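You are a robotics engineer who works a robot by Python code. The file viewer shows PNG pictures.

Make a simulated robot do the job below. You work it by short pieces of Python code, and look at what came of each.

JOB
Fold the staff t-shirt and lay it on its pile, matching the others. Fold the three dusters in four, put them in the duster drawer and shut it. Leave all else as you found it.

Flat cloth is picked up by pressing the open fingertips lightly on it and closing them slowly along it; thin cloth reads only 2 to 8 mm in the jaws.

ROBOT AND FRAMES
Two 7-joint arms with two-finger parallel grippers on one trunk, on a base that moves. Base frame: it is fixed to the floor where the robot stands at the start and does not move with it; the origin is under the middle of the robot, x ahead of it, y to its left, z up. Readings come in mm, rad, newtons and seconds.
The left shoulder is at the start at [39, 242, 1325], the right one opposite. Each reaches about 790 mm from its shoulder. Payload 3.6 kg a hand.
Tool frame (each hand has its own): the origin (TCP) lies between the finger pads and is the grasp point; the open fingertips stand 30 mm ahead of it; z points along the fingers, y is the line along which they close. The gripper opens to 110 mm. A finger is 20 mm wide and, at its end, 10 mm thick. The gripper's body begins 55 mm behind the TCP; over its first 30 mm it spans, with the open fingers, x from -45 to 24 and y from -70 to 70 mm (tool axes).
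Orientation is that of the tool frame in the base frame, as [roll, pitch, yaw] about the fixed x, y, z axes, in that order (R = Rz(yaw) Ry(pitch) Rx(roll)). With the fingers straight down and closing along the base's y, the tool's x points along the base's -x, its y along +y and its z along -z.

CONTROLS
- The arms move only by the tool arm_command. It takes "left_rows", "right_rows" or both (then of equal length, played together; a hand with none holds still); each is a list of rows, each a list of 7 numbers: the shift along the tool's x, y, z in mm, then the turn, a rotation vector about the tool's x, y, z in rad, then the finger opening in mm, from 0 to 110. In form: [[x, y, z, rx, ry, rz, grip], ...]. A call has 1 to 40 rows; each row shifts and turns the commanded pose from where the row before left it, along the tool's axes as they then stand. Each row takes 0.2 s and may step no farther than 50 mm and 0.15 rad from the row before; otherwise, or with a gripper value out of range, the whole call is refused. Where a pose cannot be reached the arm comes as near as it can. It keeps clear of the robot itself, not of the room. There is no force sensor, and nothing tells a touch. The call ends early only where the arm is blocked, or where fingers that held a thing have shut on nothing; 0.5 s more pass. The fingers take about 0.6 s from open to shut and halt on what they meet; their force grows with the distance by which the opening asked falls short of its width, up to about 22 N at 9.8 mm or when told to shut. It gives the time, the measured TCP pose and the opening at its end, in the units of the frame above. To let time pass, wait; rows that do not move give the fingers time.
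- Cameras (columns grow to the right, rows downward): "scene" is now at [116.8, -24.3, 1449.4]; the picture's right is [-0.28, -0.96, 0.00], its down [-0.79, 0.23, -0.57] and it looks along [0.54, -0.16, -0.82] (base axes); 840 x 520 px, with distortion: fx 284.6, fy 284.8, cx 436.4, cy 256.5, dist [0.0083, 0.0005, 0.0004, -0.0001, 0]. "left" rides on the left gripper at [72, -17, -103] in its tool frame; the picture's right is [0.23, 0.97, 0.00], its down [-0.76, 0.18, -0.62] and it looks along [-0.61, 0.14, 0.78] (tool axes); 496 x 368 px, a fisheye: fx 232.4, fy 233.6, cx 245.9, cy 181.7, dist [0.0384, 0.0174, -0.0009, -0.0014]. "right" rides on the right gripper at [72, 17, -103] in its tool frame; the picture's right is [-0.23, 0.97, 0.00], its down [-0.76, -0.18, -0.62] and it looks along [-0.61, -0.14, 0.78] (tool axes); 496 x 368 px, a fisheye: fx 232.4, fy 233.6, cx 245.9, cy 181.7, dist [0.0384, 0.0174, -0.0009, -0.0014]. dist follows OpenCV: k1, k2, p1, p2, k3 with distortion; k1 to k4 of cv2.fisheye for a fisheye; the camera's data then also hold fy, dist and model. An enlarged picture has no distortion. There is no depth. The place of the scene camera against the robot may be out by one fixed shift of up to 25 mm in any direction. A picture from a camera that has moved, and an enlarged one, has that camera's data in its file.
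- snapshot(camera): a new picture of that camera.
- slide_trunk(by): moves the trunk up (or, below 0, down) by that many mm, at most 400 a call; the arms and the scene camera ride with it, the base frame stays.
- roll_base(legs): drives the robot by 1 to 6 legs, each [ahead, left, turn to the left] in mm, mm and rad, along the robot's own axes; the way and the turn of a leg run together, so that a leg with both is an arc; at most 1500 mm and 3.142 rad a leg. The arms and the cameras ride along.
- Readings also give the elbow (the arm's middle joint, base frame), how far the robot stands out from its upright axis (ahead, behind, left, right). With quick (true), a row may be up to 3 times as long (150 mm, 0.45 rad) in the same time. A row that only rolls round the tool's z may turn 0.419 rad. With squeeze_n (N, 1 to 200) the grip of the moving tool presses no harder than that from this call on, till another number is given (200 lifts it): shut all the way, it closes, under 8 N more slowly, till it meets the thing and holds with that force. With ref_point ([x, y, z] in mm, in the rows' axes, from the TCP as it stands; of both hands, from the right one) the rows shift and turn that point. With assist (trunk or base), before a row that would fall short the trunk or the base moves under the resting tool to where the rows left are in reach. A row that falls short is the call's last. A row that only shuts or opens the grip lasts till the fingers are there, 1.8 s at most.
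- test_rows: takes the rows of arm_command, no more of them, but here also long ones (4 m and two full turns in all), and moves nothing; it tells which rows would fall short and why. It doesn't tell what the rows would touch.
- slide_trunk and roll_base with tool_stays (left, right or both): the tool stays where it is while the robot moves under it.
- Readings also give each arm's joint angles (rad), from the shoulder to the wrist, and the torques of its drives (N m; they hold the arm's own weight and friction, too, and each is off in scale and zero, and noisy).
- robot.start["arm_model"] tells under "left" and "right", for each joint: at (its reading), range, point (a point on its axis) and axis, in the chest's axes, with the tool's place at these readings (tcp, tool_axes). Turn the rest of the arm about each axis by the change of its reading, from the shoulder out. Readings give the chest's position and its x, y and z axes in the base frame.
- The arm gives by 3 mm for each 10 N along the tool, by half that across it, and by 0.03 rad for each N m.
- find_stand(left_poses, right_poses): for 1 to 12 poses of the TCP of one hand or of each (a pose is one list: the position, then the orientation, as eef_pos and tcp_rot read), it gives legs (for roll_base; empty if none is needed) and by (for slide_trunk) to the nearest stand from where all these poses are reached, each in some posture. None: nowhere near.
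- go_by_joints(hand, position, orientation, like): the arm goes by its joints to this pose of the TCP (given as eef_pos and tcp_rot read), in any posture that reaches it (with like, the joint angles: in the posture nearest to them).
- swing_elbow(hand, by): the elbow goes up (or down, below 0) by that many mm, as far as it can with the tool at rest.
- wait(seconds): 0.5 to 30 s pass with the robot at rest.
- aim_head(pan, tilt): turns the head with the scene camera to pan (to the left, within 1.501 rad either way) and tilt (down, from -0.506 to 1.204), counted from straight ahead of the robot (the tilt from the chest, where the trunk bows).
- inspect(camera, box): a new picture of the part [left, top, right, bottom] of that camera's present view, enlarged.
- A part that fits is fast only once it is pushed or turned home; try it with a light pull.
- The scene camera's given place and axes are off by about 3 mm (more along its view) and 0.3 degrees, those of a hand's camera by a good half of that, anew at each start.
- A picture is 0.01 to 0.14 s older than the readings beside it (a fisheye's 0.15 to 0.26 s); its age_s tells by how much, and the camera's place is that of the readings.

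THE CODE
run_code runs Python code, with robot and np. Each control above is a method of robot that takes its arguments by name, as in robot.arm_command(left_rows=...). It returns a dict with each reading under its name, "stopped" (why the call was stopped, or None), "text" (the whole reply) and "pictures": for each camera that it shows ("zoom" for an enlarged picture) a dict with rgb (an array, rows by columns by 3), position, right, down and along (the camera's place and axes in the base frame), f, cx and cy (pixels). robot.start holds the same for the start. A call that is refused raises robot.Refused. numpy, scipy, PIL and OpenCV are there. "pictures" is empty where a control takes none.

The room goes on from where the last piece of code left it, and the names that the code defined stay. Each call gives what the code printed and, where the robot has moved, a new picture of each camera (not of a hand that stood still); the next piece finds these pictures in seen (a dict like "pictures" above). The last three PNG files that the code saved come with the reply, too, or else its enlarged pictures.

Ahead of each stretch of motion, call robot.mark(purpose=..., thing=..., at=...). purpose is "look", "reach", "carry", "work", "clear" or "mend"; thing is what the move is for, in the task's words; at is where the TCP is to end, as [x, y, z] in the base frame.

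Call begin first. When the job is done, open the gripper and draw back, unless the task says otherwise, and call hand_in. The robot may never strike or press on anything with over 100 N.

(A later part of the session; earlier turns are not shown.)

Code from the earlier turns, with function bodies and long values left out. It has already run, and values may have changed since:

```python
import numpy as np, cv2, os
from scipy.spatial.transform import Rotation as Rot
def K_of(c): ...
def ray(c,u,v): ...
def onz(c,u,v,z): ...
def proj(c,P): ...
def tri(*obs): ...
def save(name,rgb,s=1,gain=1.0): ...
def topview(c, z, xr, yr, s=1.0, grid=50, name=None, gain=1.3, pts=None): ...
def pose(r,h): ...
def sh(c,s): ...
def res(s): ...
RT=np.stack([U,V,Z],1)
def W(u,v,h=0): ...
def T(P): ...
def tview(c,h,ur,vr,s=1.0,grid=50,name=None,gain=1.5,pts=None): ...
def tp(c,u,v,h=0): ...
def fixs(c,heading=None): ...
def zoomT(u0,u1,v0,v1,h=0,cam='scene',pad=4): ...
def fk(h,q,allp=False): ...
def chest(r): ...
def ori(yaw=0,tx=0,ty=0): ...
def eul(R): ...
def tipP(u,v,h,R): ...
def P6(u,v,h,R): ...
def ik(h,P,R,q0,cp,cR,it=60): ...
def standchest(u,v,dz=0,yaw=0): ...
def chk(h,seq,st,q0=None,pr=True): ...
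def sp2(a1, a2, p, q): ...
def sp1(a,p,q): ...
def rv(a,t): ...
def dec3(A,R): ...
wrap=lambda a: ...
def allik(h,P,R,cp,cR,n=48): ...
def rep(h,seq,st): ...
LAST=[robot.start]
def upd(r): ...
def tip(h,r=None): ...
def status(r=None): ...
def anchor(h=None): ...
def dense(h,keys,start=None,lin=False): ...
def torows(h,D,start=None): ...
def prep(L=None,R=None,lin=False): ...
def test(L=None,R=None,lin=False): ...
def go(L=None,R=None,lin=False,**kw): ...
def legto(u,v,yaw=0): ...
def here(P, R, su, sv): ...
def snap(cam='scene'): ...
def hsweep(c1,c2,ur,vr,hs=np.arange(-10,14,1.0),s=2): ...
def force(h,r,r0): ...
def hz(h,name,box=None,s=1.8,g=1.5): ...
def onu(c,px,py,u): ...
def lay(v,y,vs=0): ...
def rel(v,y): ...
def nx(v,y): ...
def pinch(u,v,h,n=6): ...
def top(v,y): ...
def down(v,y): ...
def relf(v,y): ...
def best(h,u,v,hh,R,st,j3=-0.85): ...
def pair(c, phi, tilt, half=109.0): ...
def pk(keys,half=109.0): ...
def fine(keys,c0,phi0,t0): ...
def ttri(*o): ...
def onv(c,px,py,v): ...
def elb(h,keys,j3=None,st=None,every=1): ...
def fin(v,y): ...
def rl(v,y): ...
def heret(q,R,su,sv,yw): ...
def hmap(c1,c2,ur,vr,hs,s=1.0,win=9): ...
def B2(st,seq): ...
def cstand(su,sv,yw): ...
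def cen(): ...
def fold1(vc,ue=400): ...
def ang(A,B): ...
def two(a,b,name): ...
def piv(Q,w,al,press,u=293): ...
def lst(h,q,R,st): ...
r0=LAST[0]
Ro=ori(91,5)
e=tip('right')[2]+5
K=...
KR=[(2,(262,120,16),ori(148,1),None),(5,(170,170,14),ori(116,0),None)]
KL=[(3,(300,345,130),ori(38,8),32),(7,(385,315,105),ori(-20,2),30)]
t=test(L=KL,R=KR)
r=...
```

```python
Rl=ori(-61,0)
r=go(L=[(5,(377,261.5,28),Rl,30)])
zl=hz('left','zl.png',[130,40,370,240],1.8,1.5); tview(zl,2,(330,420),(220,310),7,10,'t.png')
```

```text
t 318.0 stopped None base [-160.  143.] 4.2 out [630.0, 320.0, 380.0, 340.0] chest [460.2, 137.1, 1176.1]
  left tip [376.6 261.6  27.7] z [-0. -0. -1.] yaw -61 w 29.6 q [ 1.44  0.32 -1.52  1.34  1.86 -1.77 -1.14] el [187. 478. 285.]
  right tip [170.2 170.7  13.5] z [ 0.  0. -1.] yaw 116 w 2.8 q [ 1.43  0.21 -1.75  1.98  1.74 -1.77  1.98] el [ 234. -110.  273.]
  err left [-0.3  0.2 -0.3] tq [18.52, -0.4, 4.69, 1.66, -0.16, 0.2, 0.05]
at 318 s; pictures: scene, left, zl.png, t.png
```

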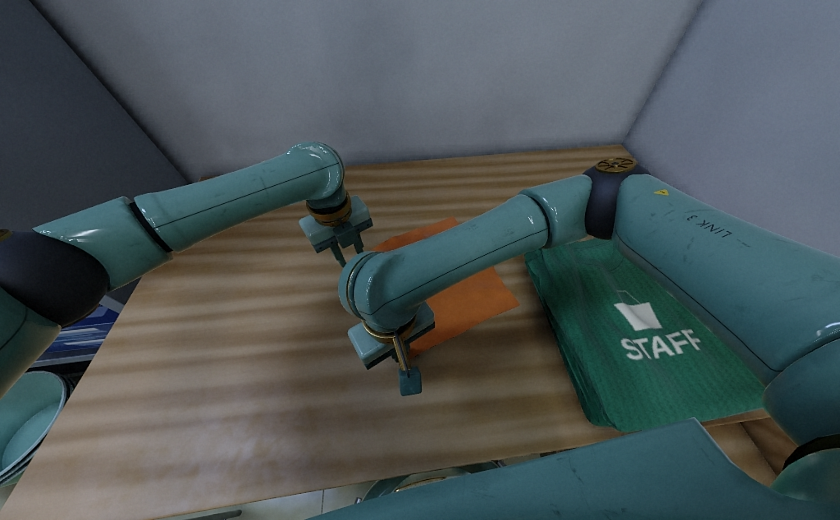

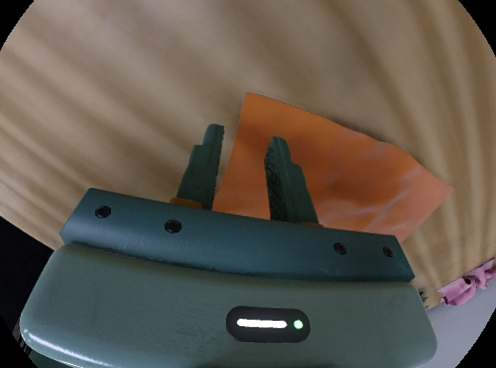

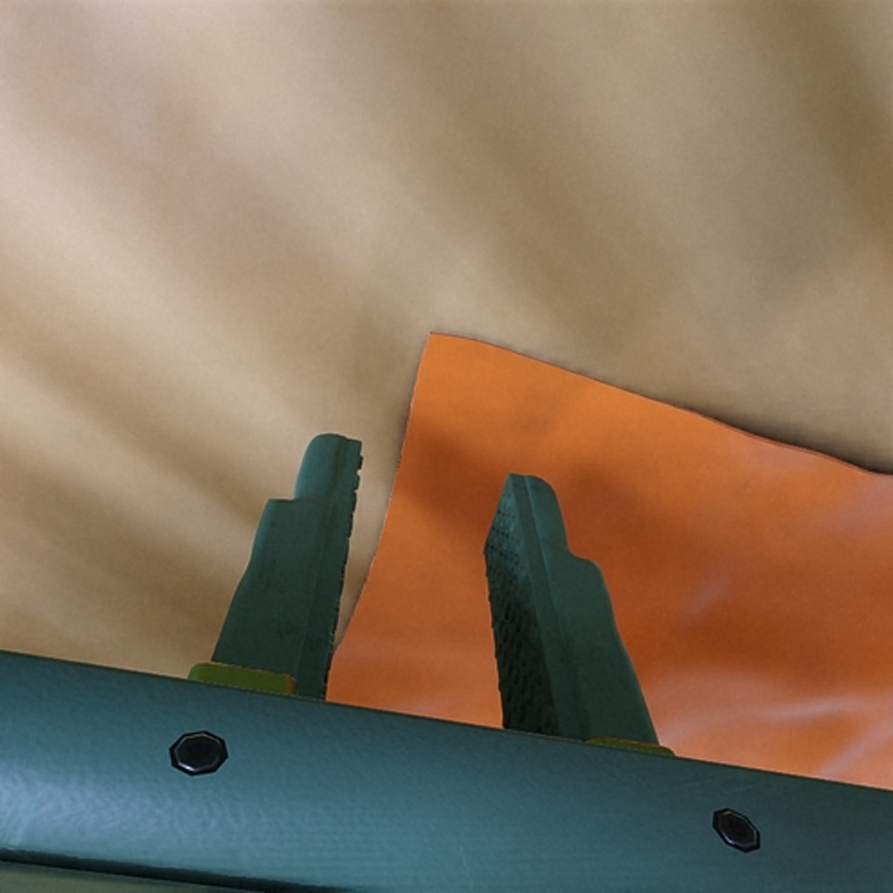

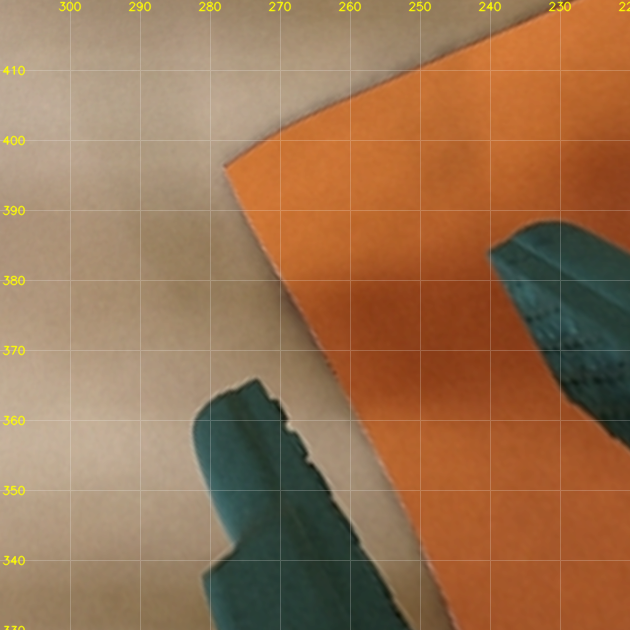

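```python
l=snap('left'); rr=snap('right'); sc=snap('scene')
print('FR',tp(l,452,188,2),tp(sc,455,218,2),'NR',tp(rr,16,161,2),tp(sc,519,304,2))
r0=LAST[0]
r=go(L=[(1,(378.4,258,8),None,30),(2,(378.4,258,-4.5),None,30),(2,None,None,12),(1,None,None,0)],lin=True); print(force('left',r,r0),cen())
zl=hz('left','zl.png')
st=cstand(-165,145,-30)
B2(st,[('left',(378,258,0),ori(-65)),('left',(470,55,10),ori(-65)),('right',(170,170,10),ori(115)),('right',(260,-35,10),ori(115))])
```

```text
FR [491.5  38.3   2. ] [490.1  21.5   2. ] NR [237.4 -54.3   2. ] [244.9 -62.5   2. ]
t 324.9 stopped None base [-160.  143.] 4.2 out [630.0, 320.0, 370.0, 340.0] chest [459.9, 136.8, 1176.1]
  left tip [378.7 257.6  -2.5] z [ 0.   -0.01 -1.  ] yaw -61 w 3.6 q [ 1.38  0.29 -1.52  1.27  1.78 -1.71 -1.2 ] el [185. 469. 267.]
  right tip [169.9 170.4  13.5] z [ 0.  0. -1.] yaw 116 w 2.8 q [ 1.42  0.21 -1.75  1.98  1.74 -1.77  1.98] el [ 234. -110.  273.]
  err left [ 0.2 -0.3  2. ] tq [14.91, 0.12, 3.1, 0.89, -0.2, -0.04, 0.02]
[ 0.5 -0.8  6.7] (array([274.31740041, 213.98131078,   5.50054277]), np.float64(113.40408375274313), np.float64(-67.33464930723513))
   (378, 258, 0) l D=391 m=1.06 q[ 0.7  1.2 -0.8  1.9  1.7 -1.8 -1. ] el[237. 508. 254.] v-range [416. 509.]
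   (470, 55, 10) l D=536 m=0.77 q[ 1.1  0.4 -0.8  1.1  1.6 -2.1 -1. ] el[291. 281. 214.] v-range [161. 298.]
   (170, 170, 10) r D=498 m=0.00 q[ 1.  -0.4 -1.5  1.4  1.6 -2.2  1.5] el[ 34. -82. 187.] v-range None
   (260, -35, 10) r D=505 m=0.27 q[ 0.9 -0.1 -1.   1.4  1.5 -2.4  1. ] el[   9. -164.  165.] v-range [-232. -146.]
at 325 s; pictures: scene, left, zl.png
```

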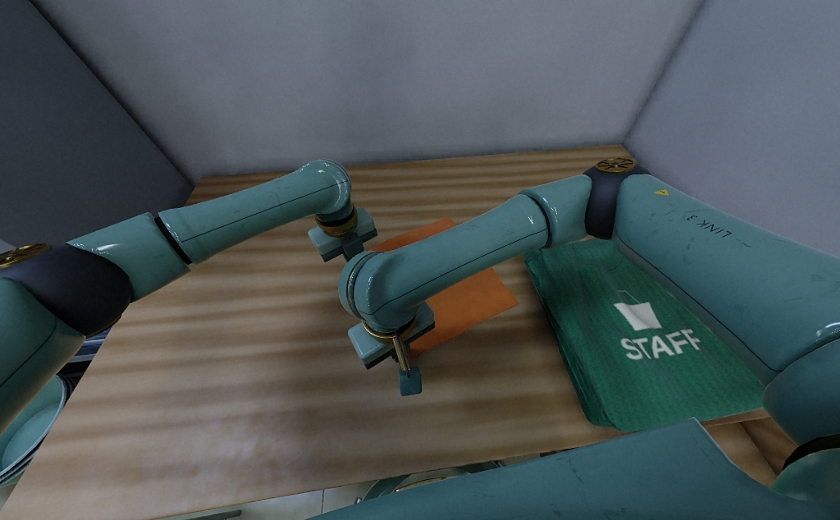

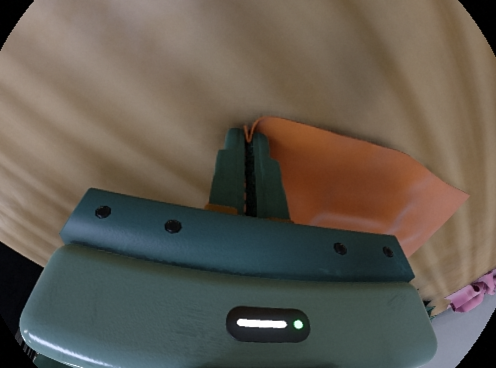

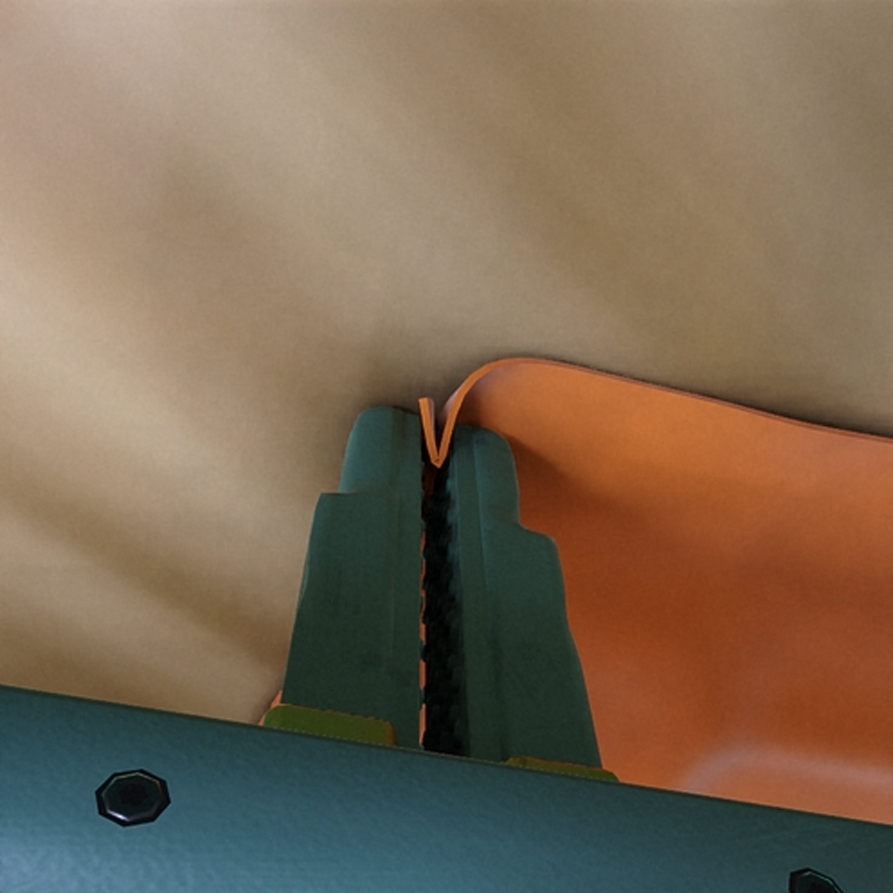

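```python
c0,hf,ph=cen(); c0[2]=6
K=fine([(2,(258,226,18),-62,0,None),(3,(205,257,22),-48,-2,None),(4,(140,292,25),-36,-5,None)],c0,ph,0)
A=pk(K,hf); t=test(**A)
if 'every row' in t['text']:
    robot.mark(purpose='work',thing='orange duster',at=[float(x) for x in W(140,292,55)])
    r=go(**A)
    l=snap('left'); rr=snap('right'); sc=snap('scene')
    tview(sc,2,(40,480),(0,440),2,20,'ts.png'); tview(l,2,(40,480),(0,440),2,20,'tl.png'); tview(rr,2,(40,480),(0,440),2,20,'tr.png'); two('tl.png','tr.png','a.png'); tview(sc,2,(40,480),(0,440),2,20,'ts.png')
```

```text
9 rows: right hand would fall short: row 6, 7, 8, 9 (row 6: the arm would meet the robot's body; short by 12.0 mm and 0.07 rad; the last pose is in reach with the trunk moved by 50.0 mm; with assist the robot looks for a place from which the rows are in reach)
at 325 s; pictures: scene
```

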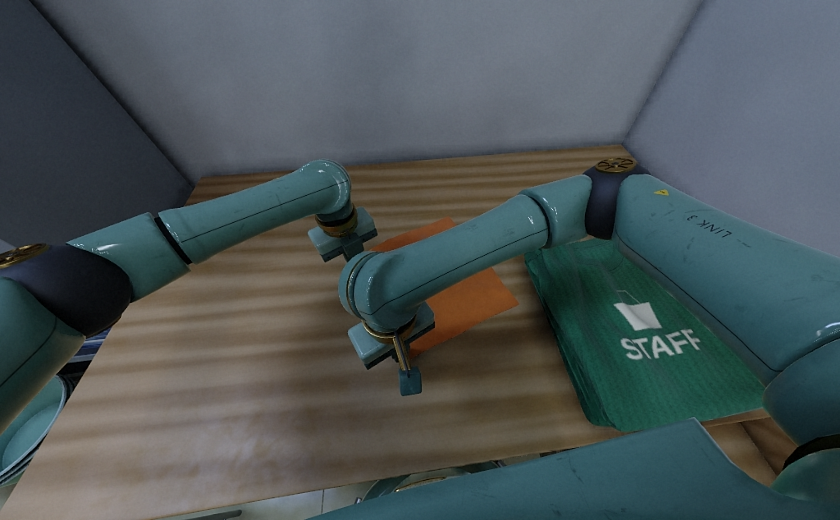

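```python
status()
c=snap();save('a.png',c['rgb'],1.8,1.3)
tview(c,0,(-250,750),(-600,700),0.9,50,'b.png')
print(cen())
```

```text
t 324.9 stopped None base [-160.  143.] 4.2 out [630.0, 320.0, 370.0, 340.0] chest [459.9, 136.8, 1176.1]
  left tip [378.7 257.6  -2.5] z [ 0.   -0.01 -1.  ] yaw -61 w 3.6 q [ 1.38  0.29 -1.52  1.27  1.78 -1.71 -1.2 ] el [185. 469. 267.]
  right tip [169.9 170.4  13.5] z [ 0.  0. -1.] yaw 116 w 2.8 q [ 1.42  0.21 -1.75  1.98  1.74 -1.77  1.98] el [ 234. -110.  273.]
(array([274.31740041, 213.98131078,   5.50054277]), np.float64(113.40408375274313), np.float64(-67.33464930723513))
at 325 s; pictures: a.png, b.png
```

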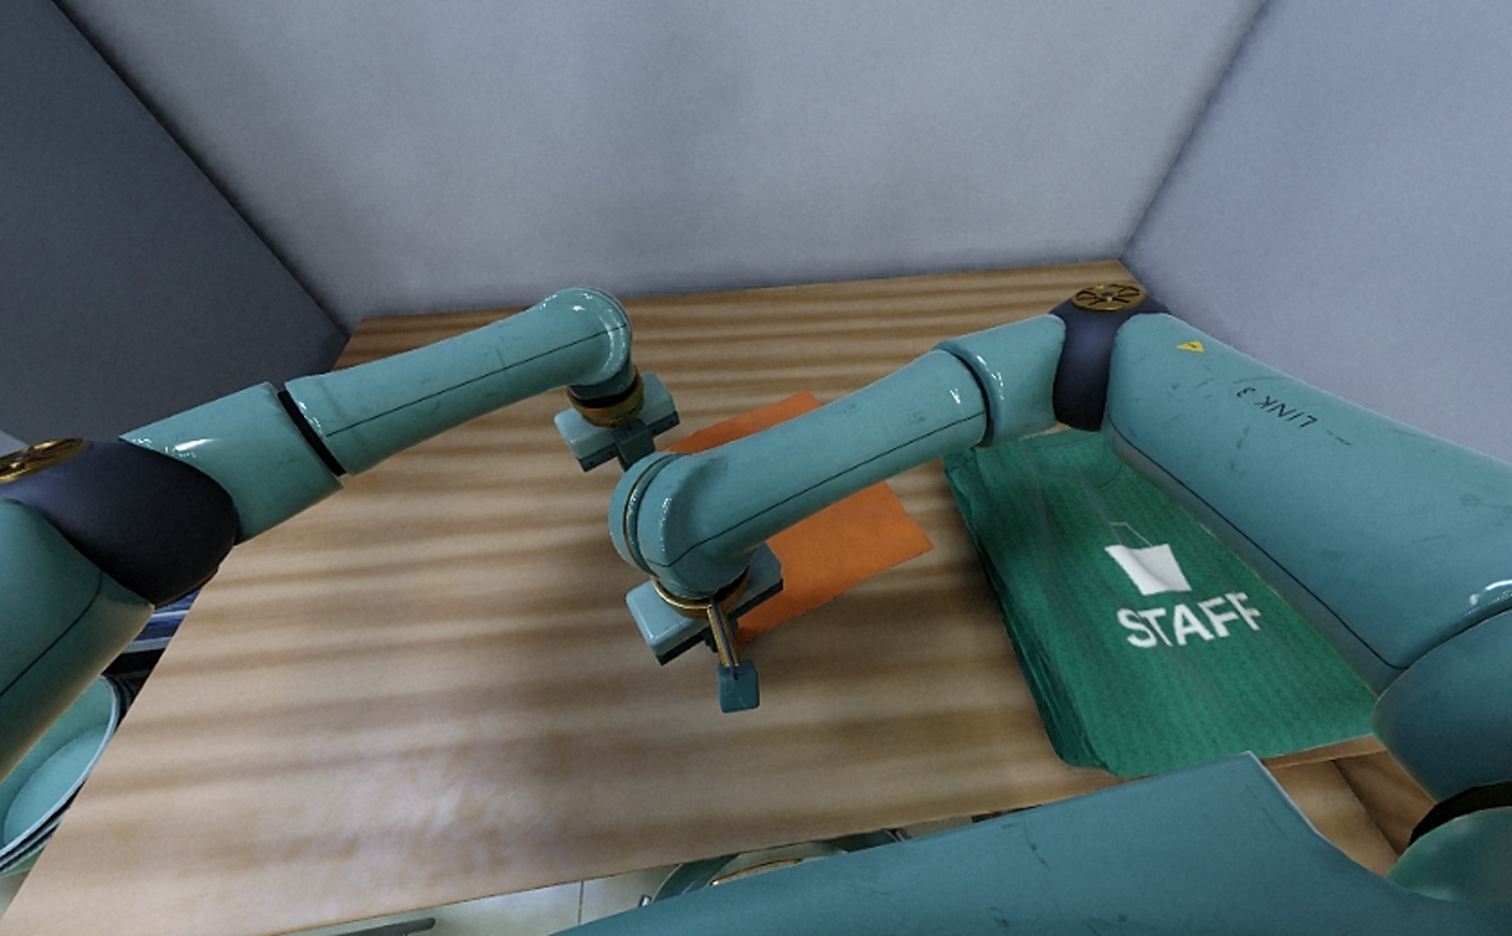

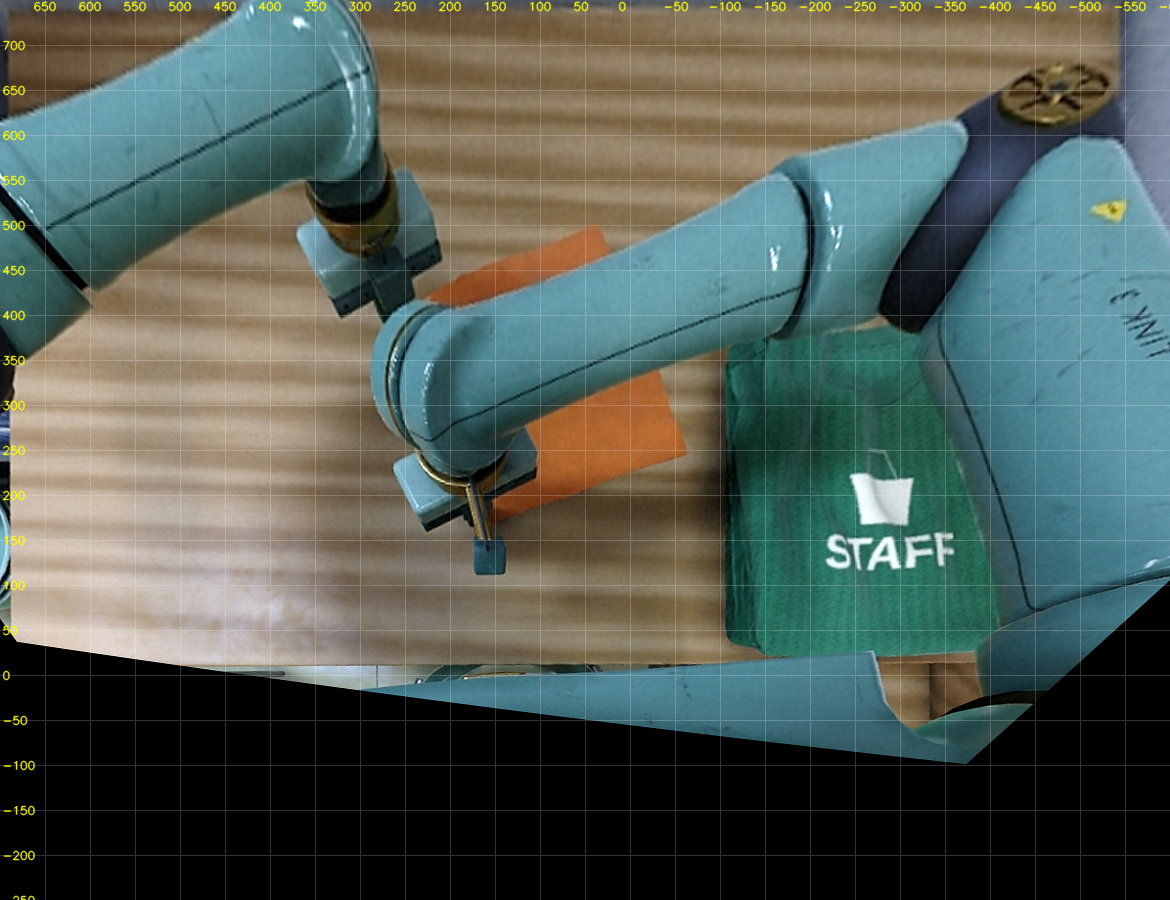

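```python
def pair2(c,phi,tilt,half,lL=0,lR=0):
    a=np.radians(phi);d=np.array([-np.sin(a),np.cos(a),0])*half;Rz=RT@Rot.from_euler('z',a).as_matrix()@RT.T
    return (np.array(c)+d,Rz@ori(0,tilt,lL)),(np.array(c)-d,Rz@ori(180,tilt,lR))
def pk2(keys,half):
    L=[];R=[]
    for n,c,phi,tilt,lL,lR,g in keys:
        (a,Ra),(b,Rb)=pair2(c,phi,tilt,half,lL,lR);L.append((n,a,Ra,g));R.append((n,b,Rb,g))
    return dict(L=L,R=R)
def foldkeys(c,phi,D=236,lL=12,lR=0,h0=12):
    n=np.array([np.cos(np.radians(phi)),np.sin(np.radians(phi)),0]);c=np.array([c[0],c[1],0.])
    K=[]
    for k,f,h,t in[(2,0.12,50,0),(2,0.33,88,0),(2,0.55,98,-2),(2,0.78,72,-5),(2,0.94,32,-7),(2,1.0,10,-7)]:
        K.append((k,c+n*D*f+[0,0,h],phi,t,lL*min(1,f/0.8),lR,None))
    return K
for c,phi in[((245,290),-67),((268,300),-80),((275,290),-85),((262,285),-75)]:
    print(c,phi,[x[0].round() for x in pair2((*c,12),phi,0,113)])
    test(**pk2([(5,(*c,12),phi,0,0,0,None)]+foldkeys(c,phi),113))
```

```text
(245, 290) -67 [array([349., 334.,  12.]), array([141., 246.,  12.])]
17 rows: left hand would fall short: row 16, 17 (row 16: joint 2 at its end (1 is at the shoulder); short by 12.0 mm and 0.0 rad; the last pose is in reach with the trunk moved by -150.0 mm; with assist the robot looks for a place from which the rows are in reach)
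(268, 300) -80 [array([379., 320.,  12.]), array([157., 280.,  12.])]
17 rows: left hand would fall short: row 17 (row 17: joint 2 at its end (1 is at the shoulder); short by 10.0 mm and 0.0 rad; the last pose is in reach with the trunk moved by -100.0 mm; with assist the robot looks for a place from which the rows are in reach)
(275, 290) -85 [array([388., 300.,  12.]), array([162., 280.,  12.])]
17 rows: left hand would fall short: row 16, 17 (row 16: joint 2 at its end (1 is at the shoulder); short by 6.0 mm and 0.0 rad; the last pose is in reach with the trunk moved by -100.0 mm; with assist the robot looks for a place from which the rows are in reach)
(262, 285) -75 [array([371., 314.,  12.]), array([153., 256.,  12.])]
17 rows: left hand would fall short: row 15, 16, 17 (row 15: joint 2 at its end (1 is at the shoulder); short by 4.0 mm and 0.0 rad; the last pose is in reach with the trunk moved by -150.0 mm; with assist the robot looks for a place from which the rows are in reach)
at 325 s; pictures: scene
```

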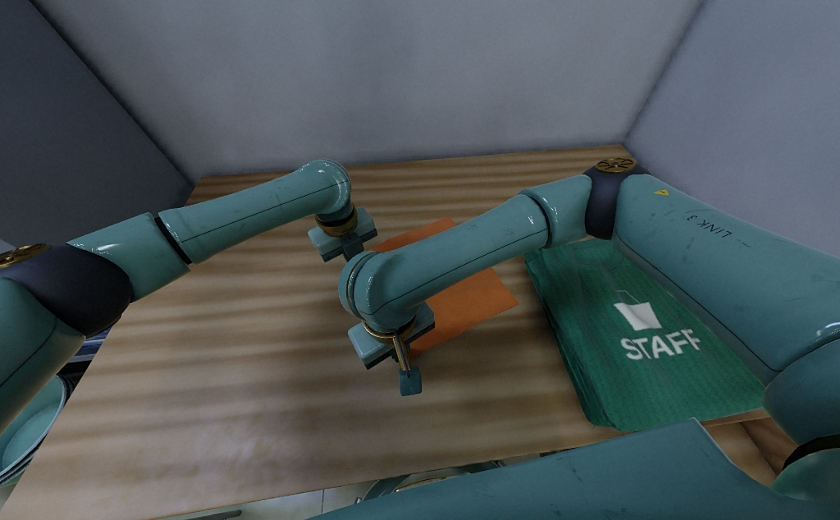

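```python
for c,phi,l in[((258,325),-78,12),((255,335),-75,12),((262,330),-82,10),((250,320),-72,14)]:
    print(c,phi,[x[0].round() for x in pair2((*c,12),phi,0,113)])
    test(**pk2([(5,(*c,12),phi,0,0,0,None)]+foldkeys(c,phi,lL=l),113))
```

```text
(258, 325) -78 [array([369., 348.,  12.]), array([147., 302.,  12.])]
17 rows: every row is in reach
(255, 335) -75 [array([364., 364.,  12.]), array([146., 306.,  12.])]
!! step right_rows 51.05756538845429 0.03839724354387545
17 rows: every row is in reach
(262, 330) -82 [array([374., 346.,  12.]), array([150., 314.,  12.])]
!! step right_rows 53.58596986905308 0.06283185307179609
17 rows: every row is in reach
(250, 320) -72 [array([357., 355.,  12.]), array([143., 285.,  12.])]
17 rows: every row is in reach
at 325 s; pictures: scene
```

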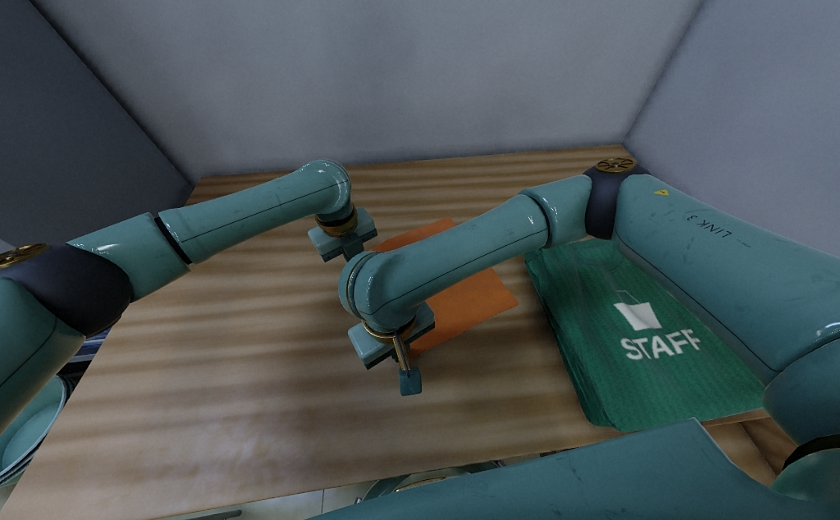

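```python
robot.mark(purpose='work',thing='orange duster',at=[float(x) for x in W(252,325,40)])
K=pk2([(1,(273,220,10),-67.5,0,0,0,None),(3,(262,285,12),-72,0,0,0,None),(3,(253,326,12),-75,0,0,0,None)],113)
r=go(**K)
c=snap();save('a.png',c['rgb'],1.8,1.3)
z=zoomT(100,520,-20,400);tview(z,0,(80,560),(-50,450),1.8,50,'b.png')
```

```text
t 327.4 stopped None base [-160.  143.] 4.2 out [630.0, 320.0, 450.0, 300.0] chest [460.3, 137.3, 1175.2]
  left tip [362.3 355.5  11.7] z [-0. -0. -1.] yaw -75 w 3.4 q [ 1.37  0.57 -1.46  1.48  1.82 -1.75 -1.5 ] el [151. 550. 274.]
  right tip [143.6 297.6  11. ] z [ 0. -0. -1.] yaw 105 w 2.8 q [ 1.4  -0.21 -1.75  1.58  1.8  -1.77  2.2 ] el [211.  19. 270.]
  err left [ 0.2  0.3 -0.3] tq [17.39, 0.06, 4.8, 1.77, -0.09, 0.13, 0.02]
  err right [-0.3  0.9 -1. ] tq [8.02, -5.24, 5.68, 2.21, -0.07, 0.09, 0.04]
at 327 s; pictures: scene, right, left, a.png, b.png
```

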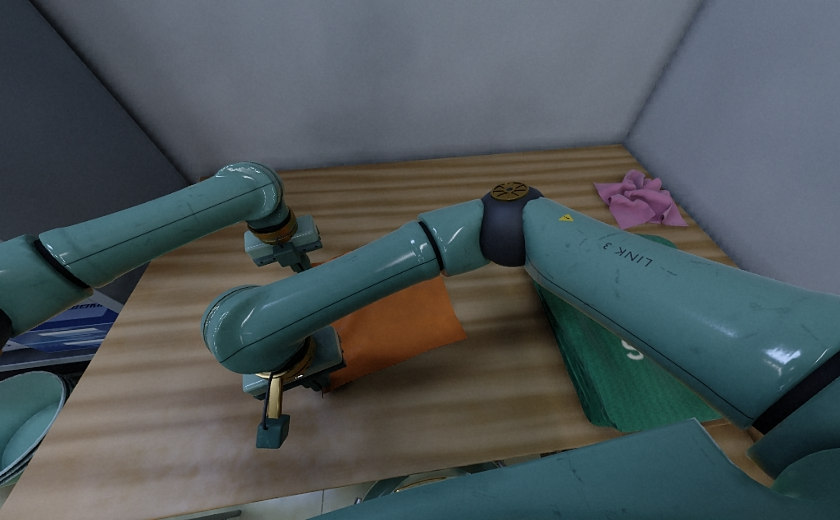

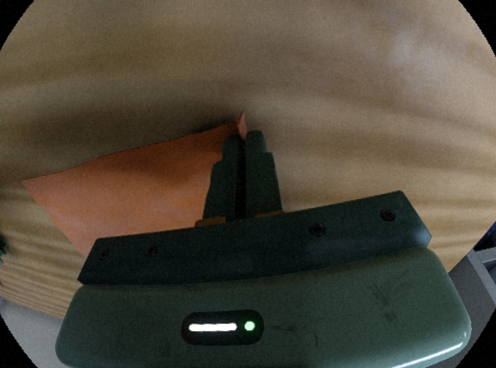

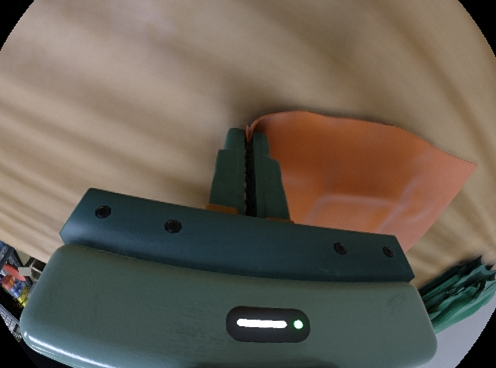

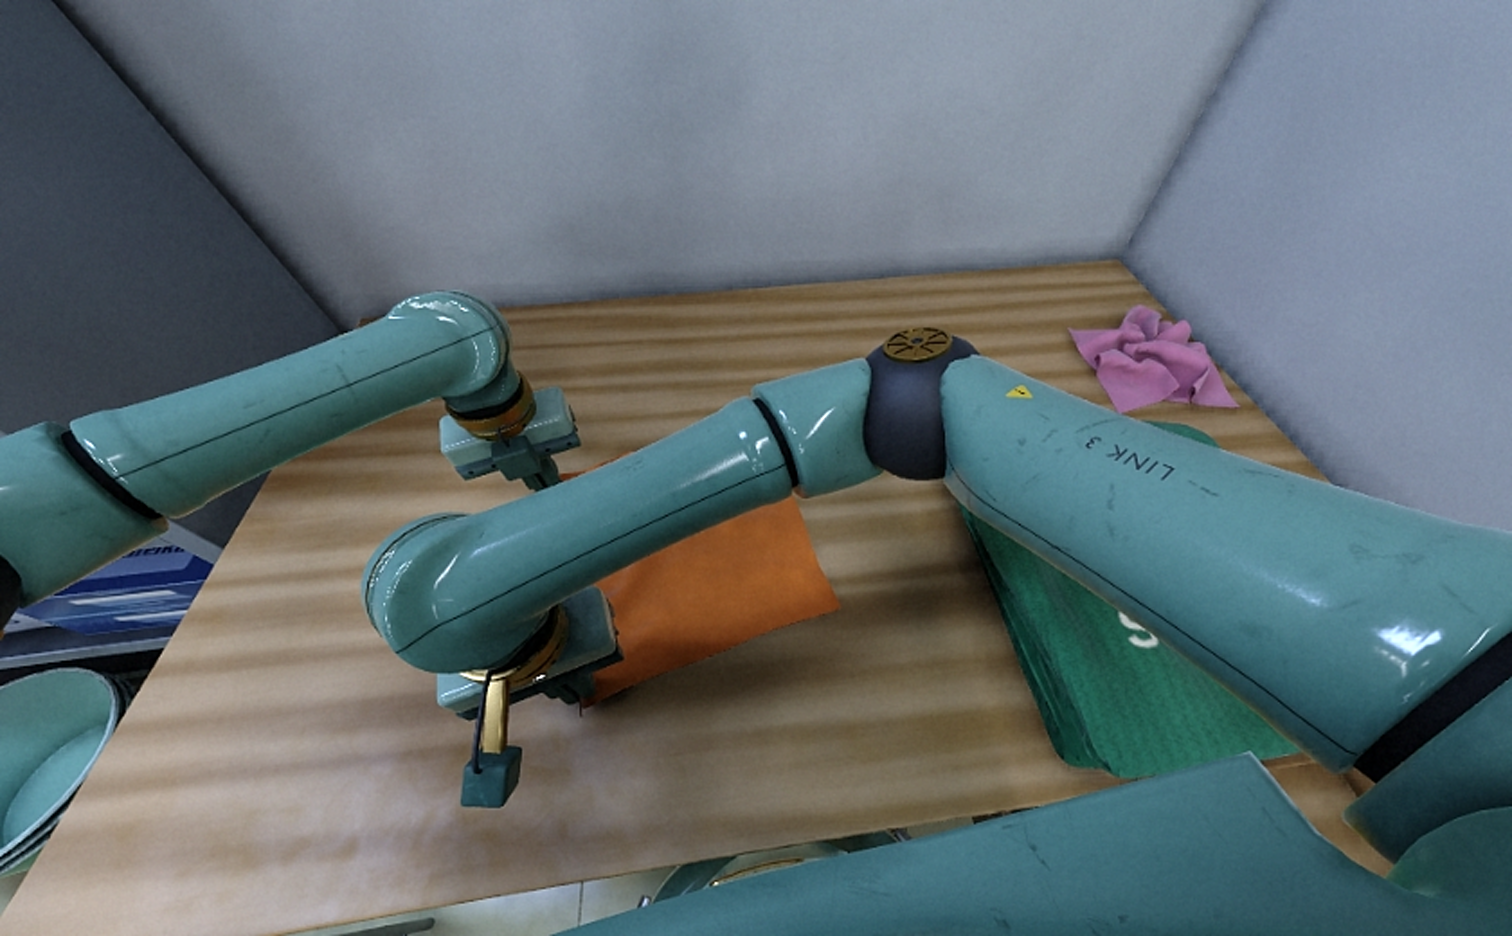

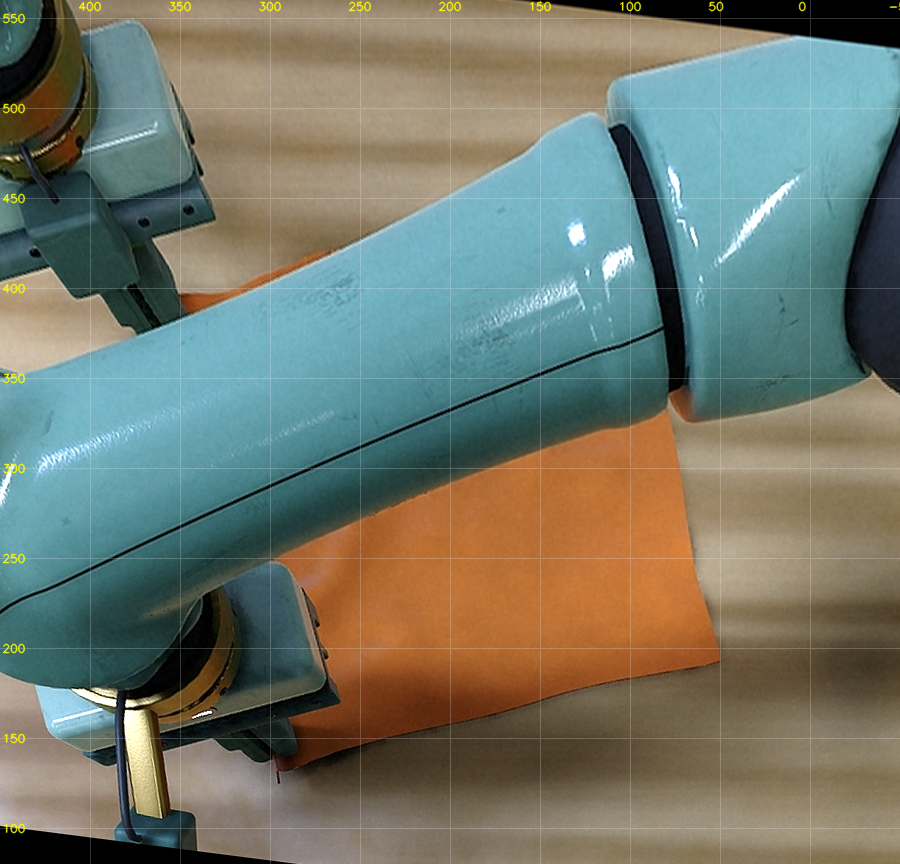

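```python
cl=snap('left');cr=snap('right')
print(tp(cl,476,164,1),tp(cr,22,182,1),tp(c,467,339,1))
tview(cl,0,(250,520),(50,420),2,50,'a.png');tview(cr,0,(80,350),(0,370),2,50,'b.png');two('a.png','b.png','c.png')
zl=hz('left','d.png',[170,60,370,230]);zr=hz('right','e.png',[150,60,350,230]);two('d.png','e.png','f.png')
import os
for f in['a.png','b.png','d.png','e.png']:os.remove(f)
```

```text
[458.3 134.7   1. ] [191.8  54.9   1. ] [189.7  50.6   1. ]
at 327 s; pictures: c.png, f.png
```

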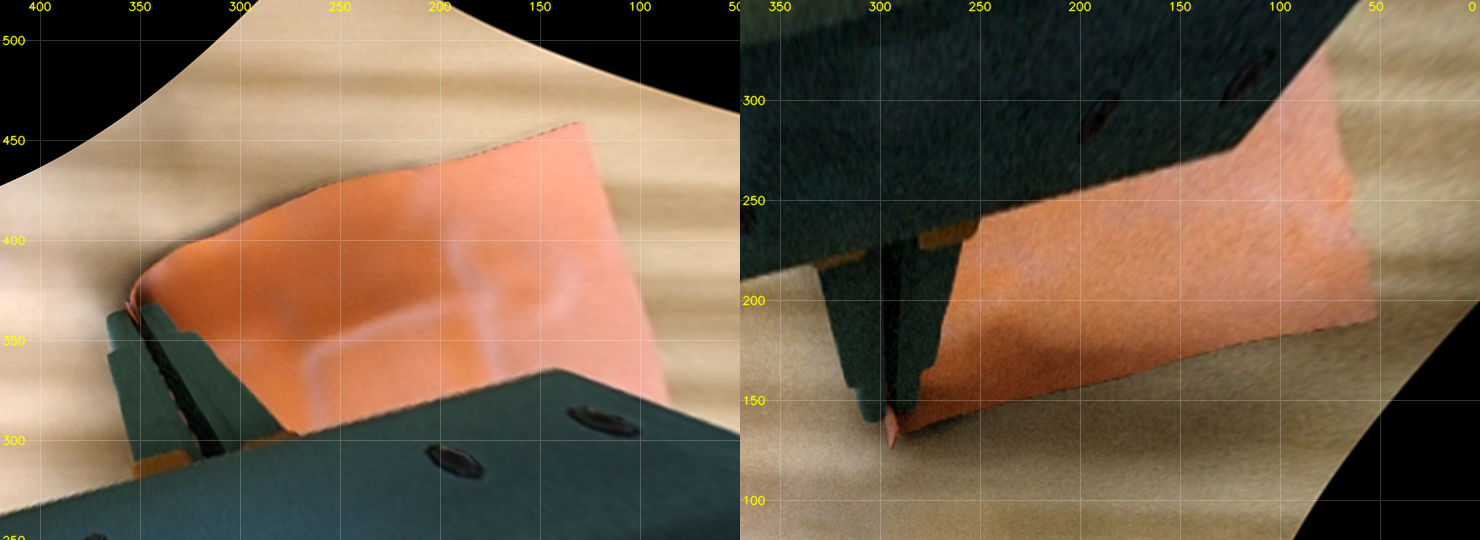

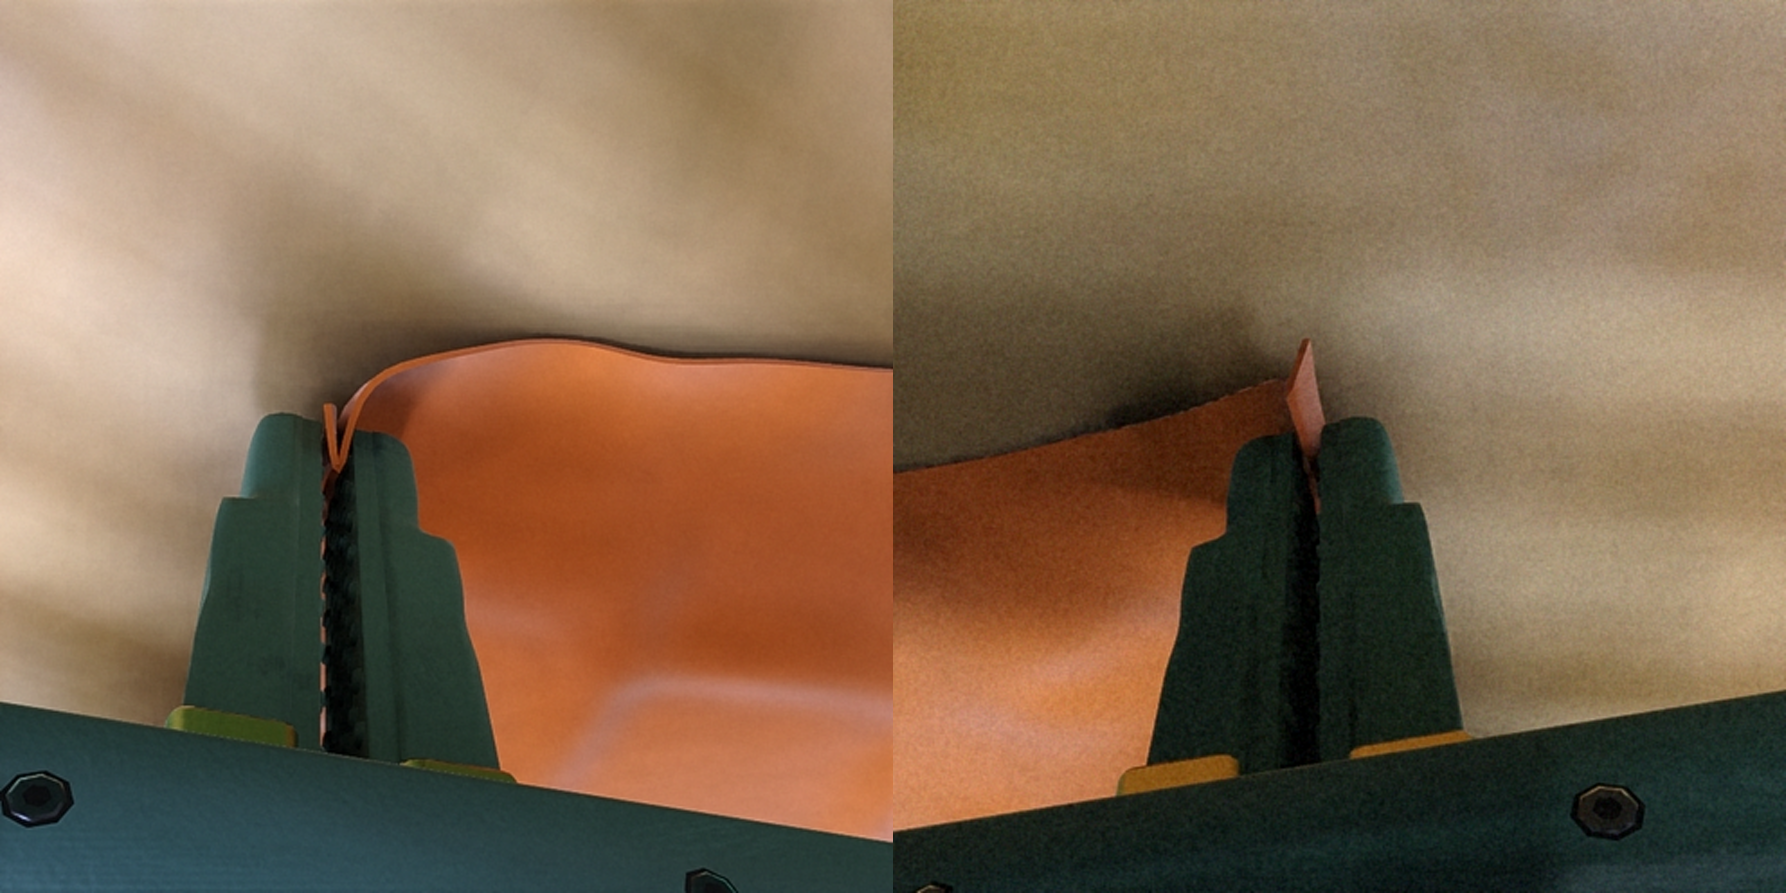

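```python
c0=np.array([253,326.5,0]);c1=np.array([320.8,109.1,0]);K=[]
for k,f,h,t in[(2,0.12,50,0),(2,0.33,88,0),(2,0.55,98,-2),(2,0.78,72,-5),(2,0.94,32,-7),(2,1.0,11,-7)]:
    K.append((k,c0+(c1-c0)*f+[0,0,h],-75+3.5*f,t,12*min(1,f/0.8),0,None))
KK=pk2(K,115)
t=test(**KK)
if 'every row' in t['text']:
    robot.mark(purpose='work',thing='orange duster',at=[float(x) for x in W(321,109,41)])
    r=go(**KK)
    cl=snap('left');cr=snap('right')
    tview(cl,0,(250,520),(50,420),2,50,'a.png');tview(cr,0,(80,350),(0,370),2,50,'b.png');two('a.png','b.png','c.png')
    zl=hz('left','d.png',[150,60,350,230]);zr=hz('right','e.png',[150,60,350,230]);two('d.png','e.png','f.png')
    for f in['a.png','b.png','d.png','e.png']:os.remove(f)
```

```text
12 rows: every row is in reach
t 331.0 stopped None base [-160.  143.] 4.2 out [650.0, 320.0, 310.0, 460.0] chest [460.0, 137.0, 1176.7]
  left tip [429.7 146.3  11.4] z [ 0.16  0.18 -0.97] yaw -71 w 3.4 q [ 1.44 -0.25 -1.6   0.66  1.63 -1.7  -1.4 ] el [190. 302. 286.]
  right tip [212.   72.4  10.7] z [-0.04  0.12 -0.99] yaw 108 w 2.8 q [ 1.29  0.64 -1.59  2.11  1.67 -1.68  1.74] el [ 190. -239.  258.]
  err left [-0.1  0.6  0.4] tq [18.58, -3.29, 2.85, 1.09, -0.33, 0.07, 0.01]
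  err right [ 0.2 -0.2 -0.3] tq [8.6, 0.37, 5.2, 3.43, 0.06, 0.08, 0.04]
at 331 s; pictures: scene, right, left, c.png, f.png
```

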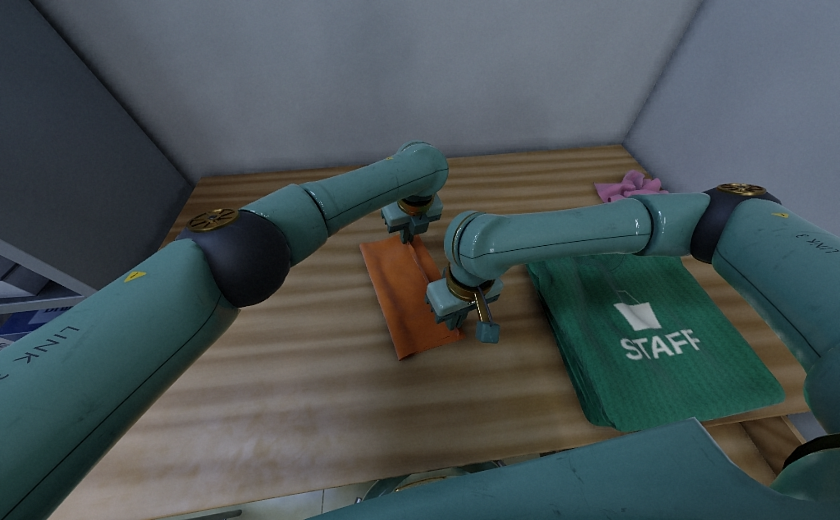

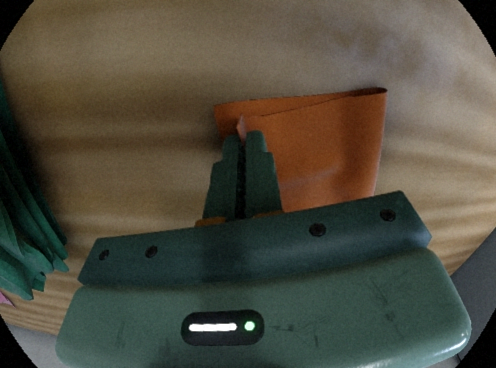

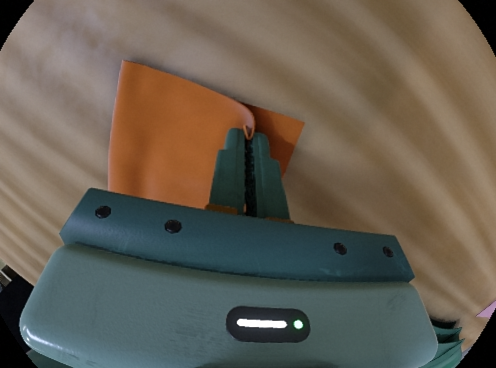

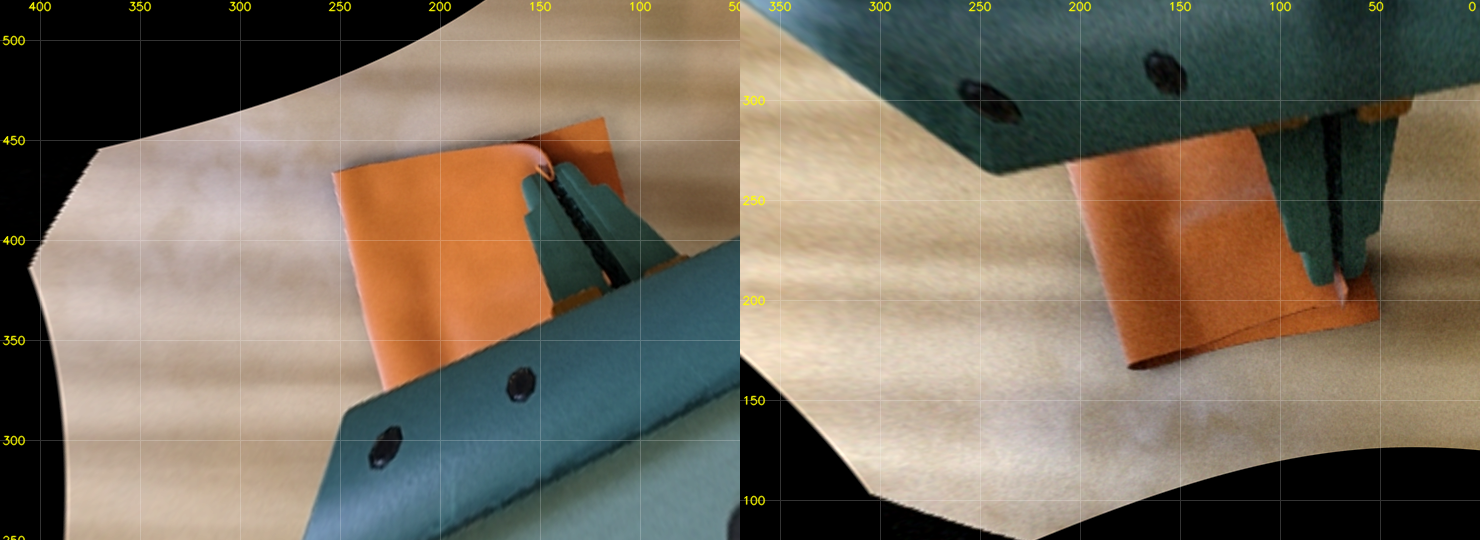

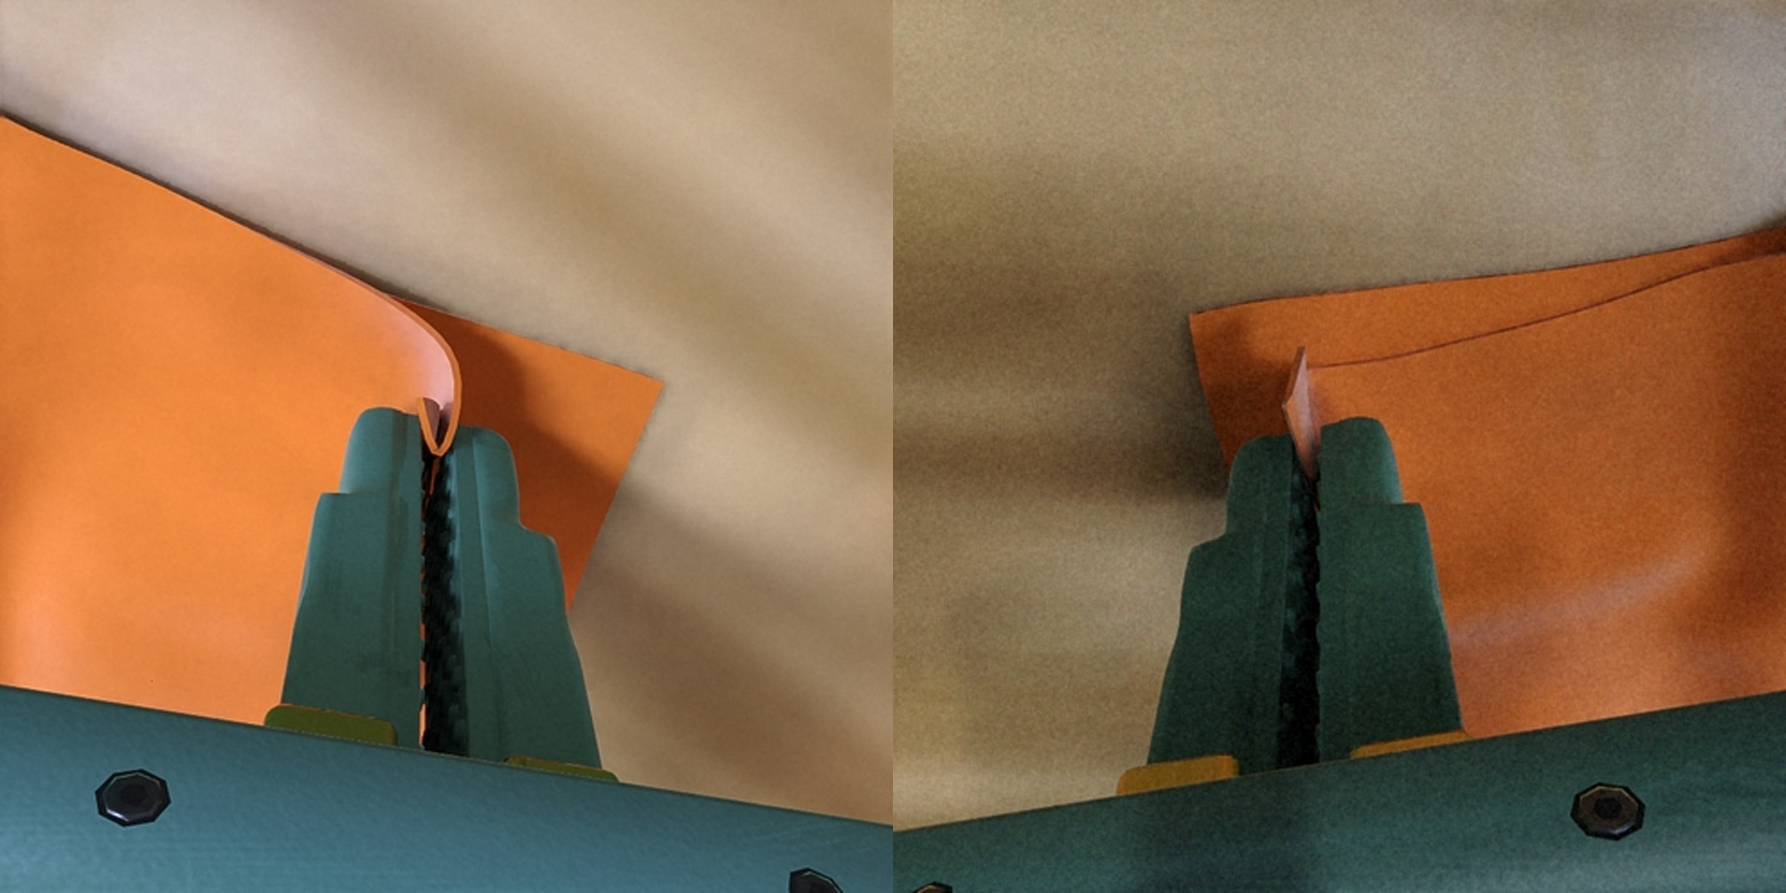

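```python
def lean(yaw,nv,t): return ori(yaw,t*nv[0],t*nv[1])
th=16;e=np.array([np.cos(np.radians(th)),np.sin(np.radians(th)),0]);n=np.array([e[1],-e[0],0])
A=np.array([300,214.5,0])+11*n
a=tip('left');b=tip('right')
RA=lean(th,n,7);RB=lean(th+180,n,-22)
L=[(2,a+3*n,None,24),(2,a+12*n+[0,0,32],None,26),(11,A+[0,0,48],RA,56)]
R=[(2,b+2*n,None,22),(2,b+8*n+[0,0,32],None,24),(11,A+150*n+[0,0,70],RB,72)]
t=test(L=L,R=R)
for h,k in(('left',L),('right',R)): print(elb(h,k,every=4))
B2(chest(LAST[0]),[('left',tuple(A),RA),('left',tuple(A+[0,0,88]),lean(th,n,24)),('right',tuple(A+57*n+[0,0,26]),RB),('right',tuple(A+57*n+[0,0,165]),lean(th+180,n,12))])
```

```text
15 rows: every row is in reach
[[188. 299. 285.]
 [192. 290. 307.]
 [204. 343. 307.]
 [202. 440. 305.]
 [186. 495. 300.]]
[[ 192. -240.  260.]
 [ 195. -254.  290.]
 [ 185. -273.  299.]
 [ 191. -269.  313.]
 [ 202. -253.  314.]]
   (np.float64(303.032010913987), np.float64(203.9261213446785), np.float64(0.0)) l D=452 m=0.56 q[ 0.8  0.2 -0.9  1.6  1.5 -2.3  0.4] el[104. 430. 137.] v-range [345. 489.]
   (np.float64(303.032010913987), np.float64(203.9261213446785), np.float64(88.0)) l D=399 m=0.77 q[ 0.9  0.4 -0.8  1.9  1.7 -2.1  0.4] el[113. 494. 168.] v-range [398. 553.]
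   (np.float64(318.74334019555596), np.float64(149.13420467619432), np.float64(26.0)) r D=459 m=0.70 q[ 0.9  0.3 -0.9  1.6  1.7 -2.  -0.2] el[ 165. -149.  164.] v-range [-189.  -51.]
   (np.float64(318.74334019555596), np.float64(149.13420467619432), np.float64(165.0)) r D=468 m=0.44 q[ 1.6  0.1 -1.4  1.6  2.3 -2.4  0.5] el[249. -89. 347.] v-range [-91. -82.]
at 331 s; pictures: scene
```

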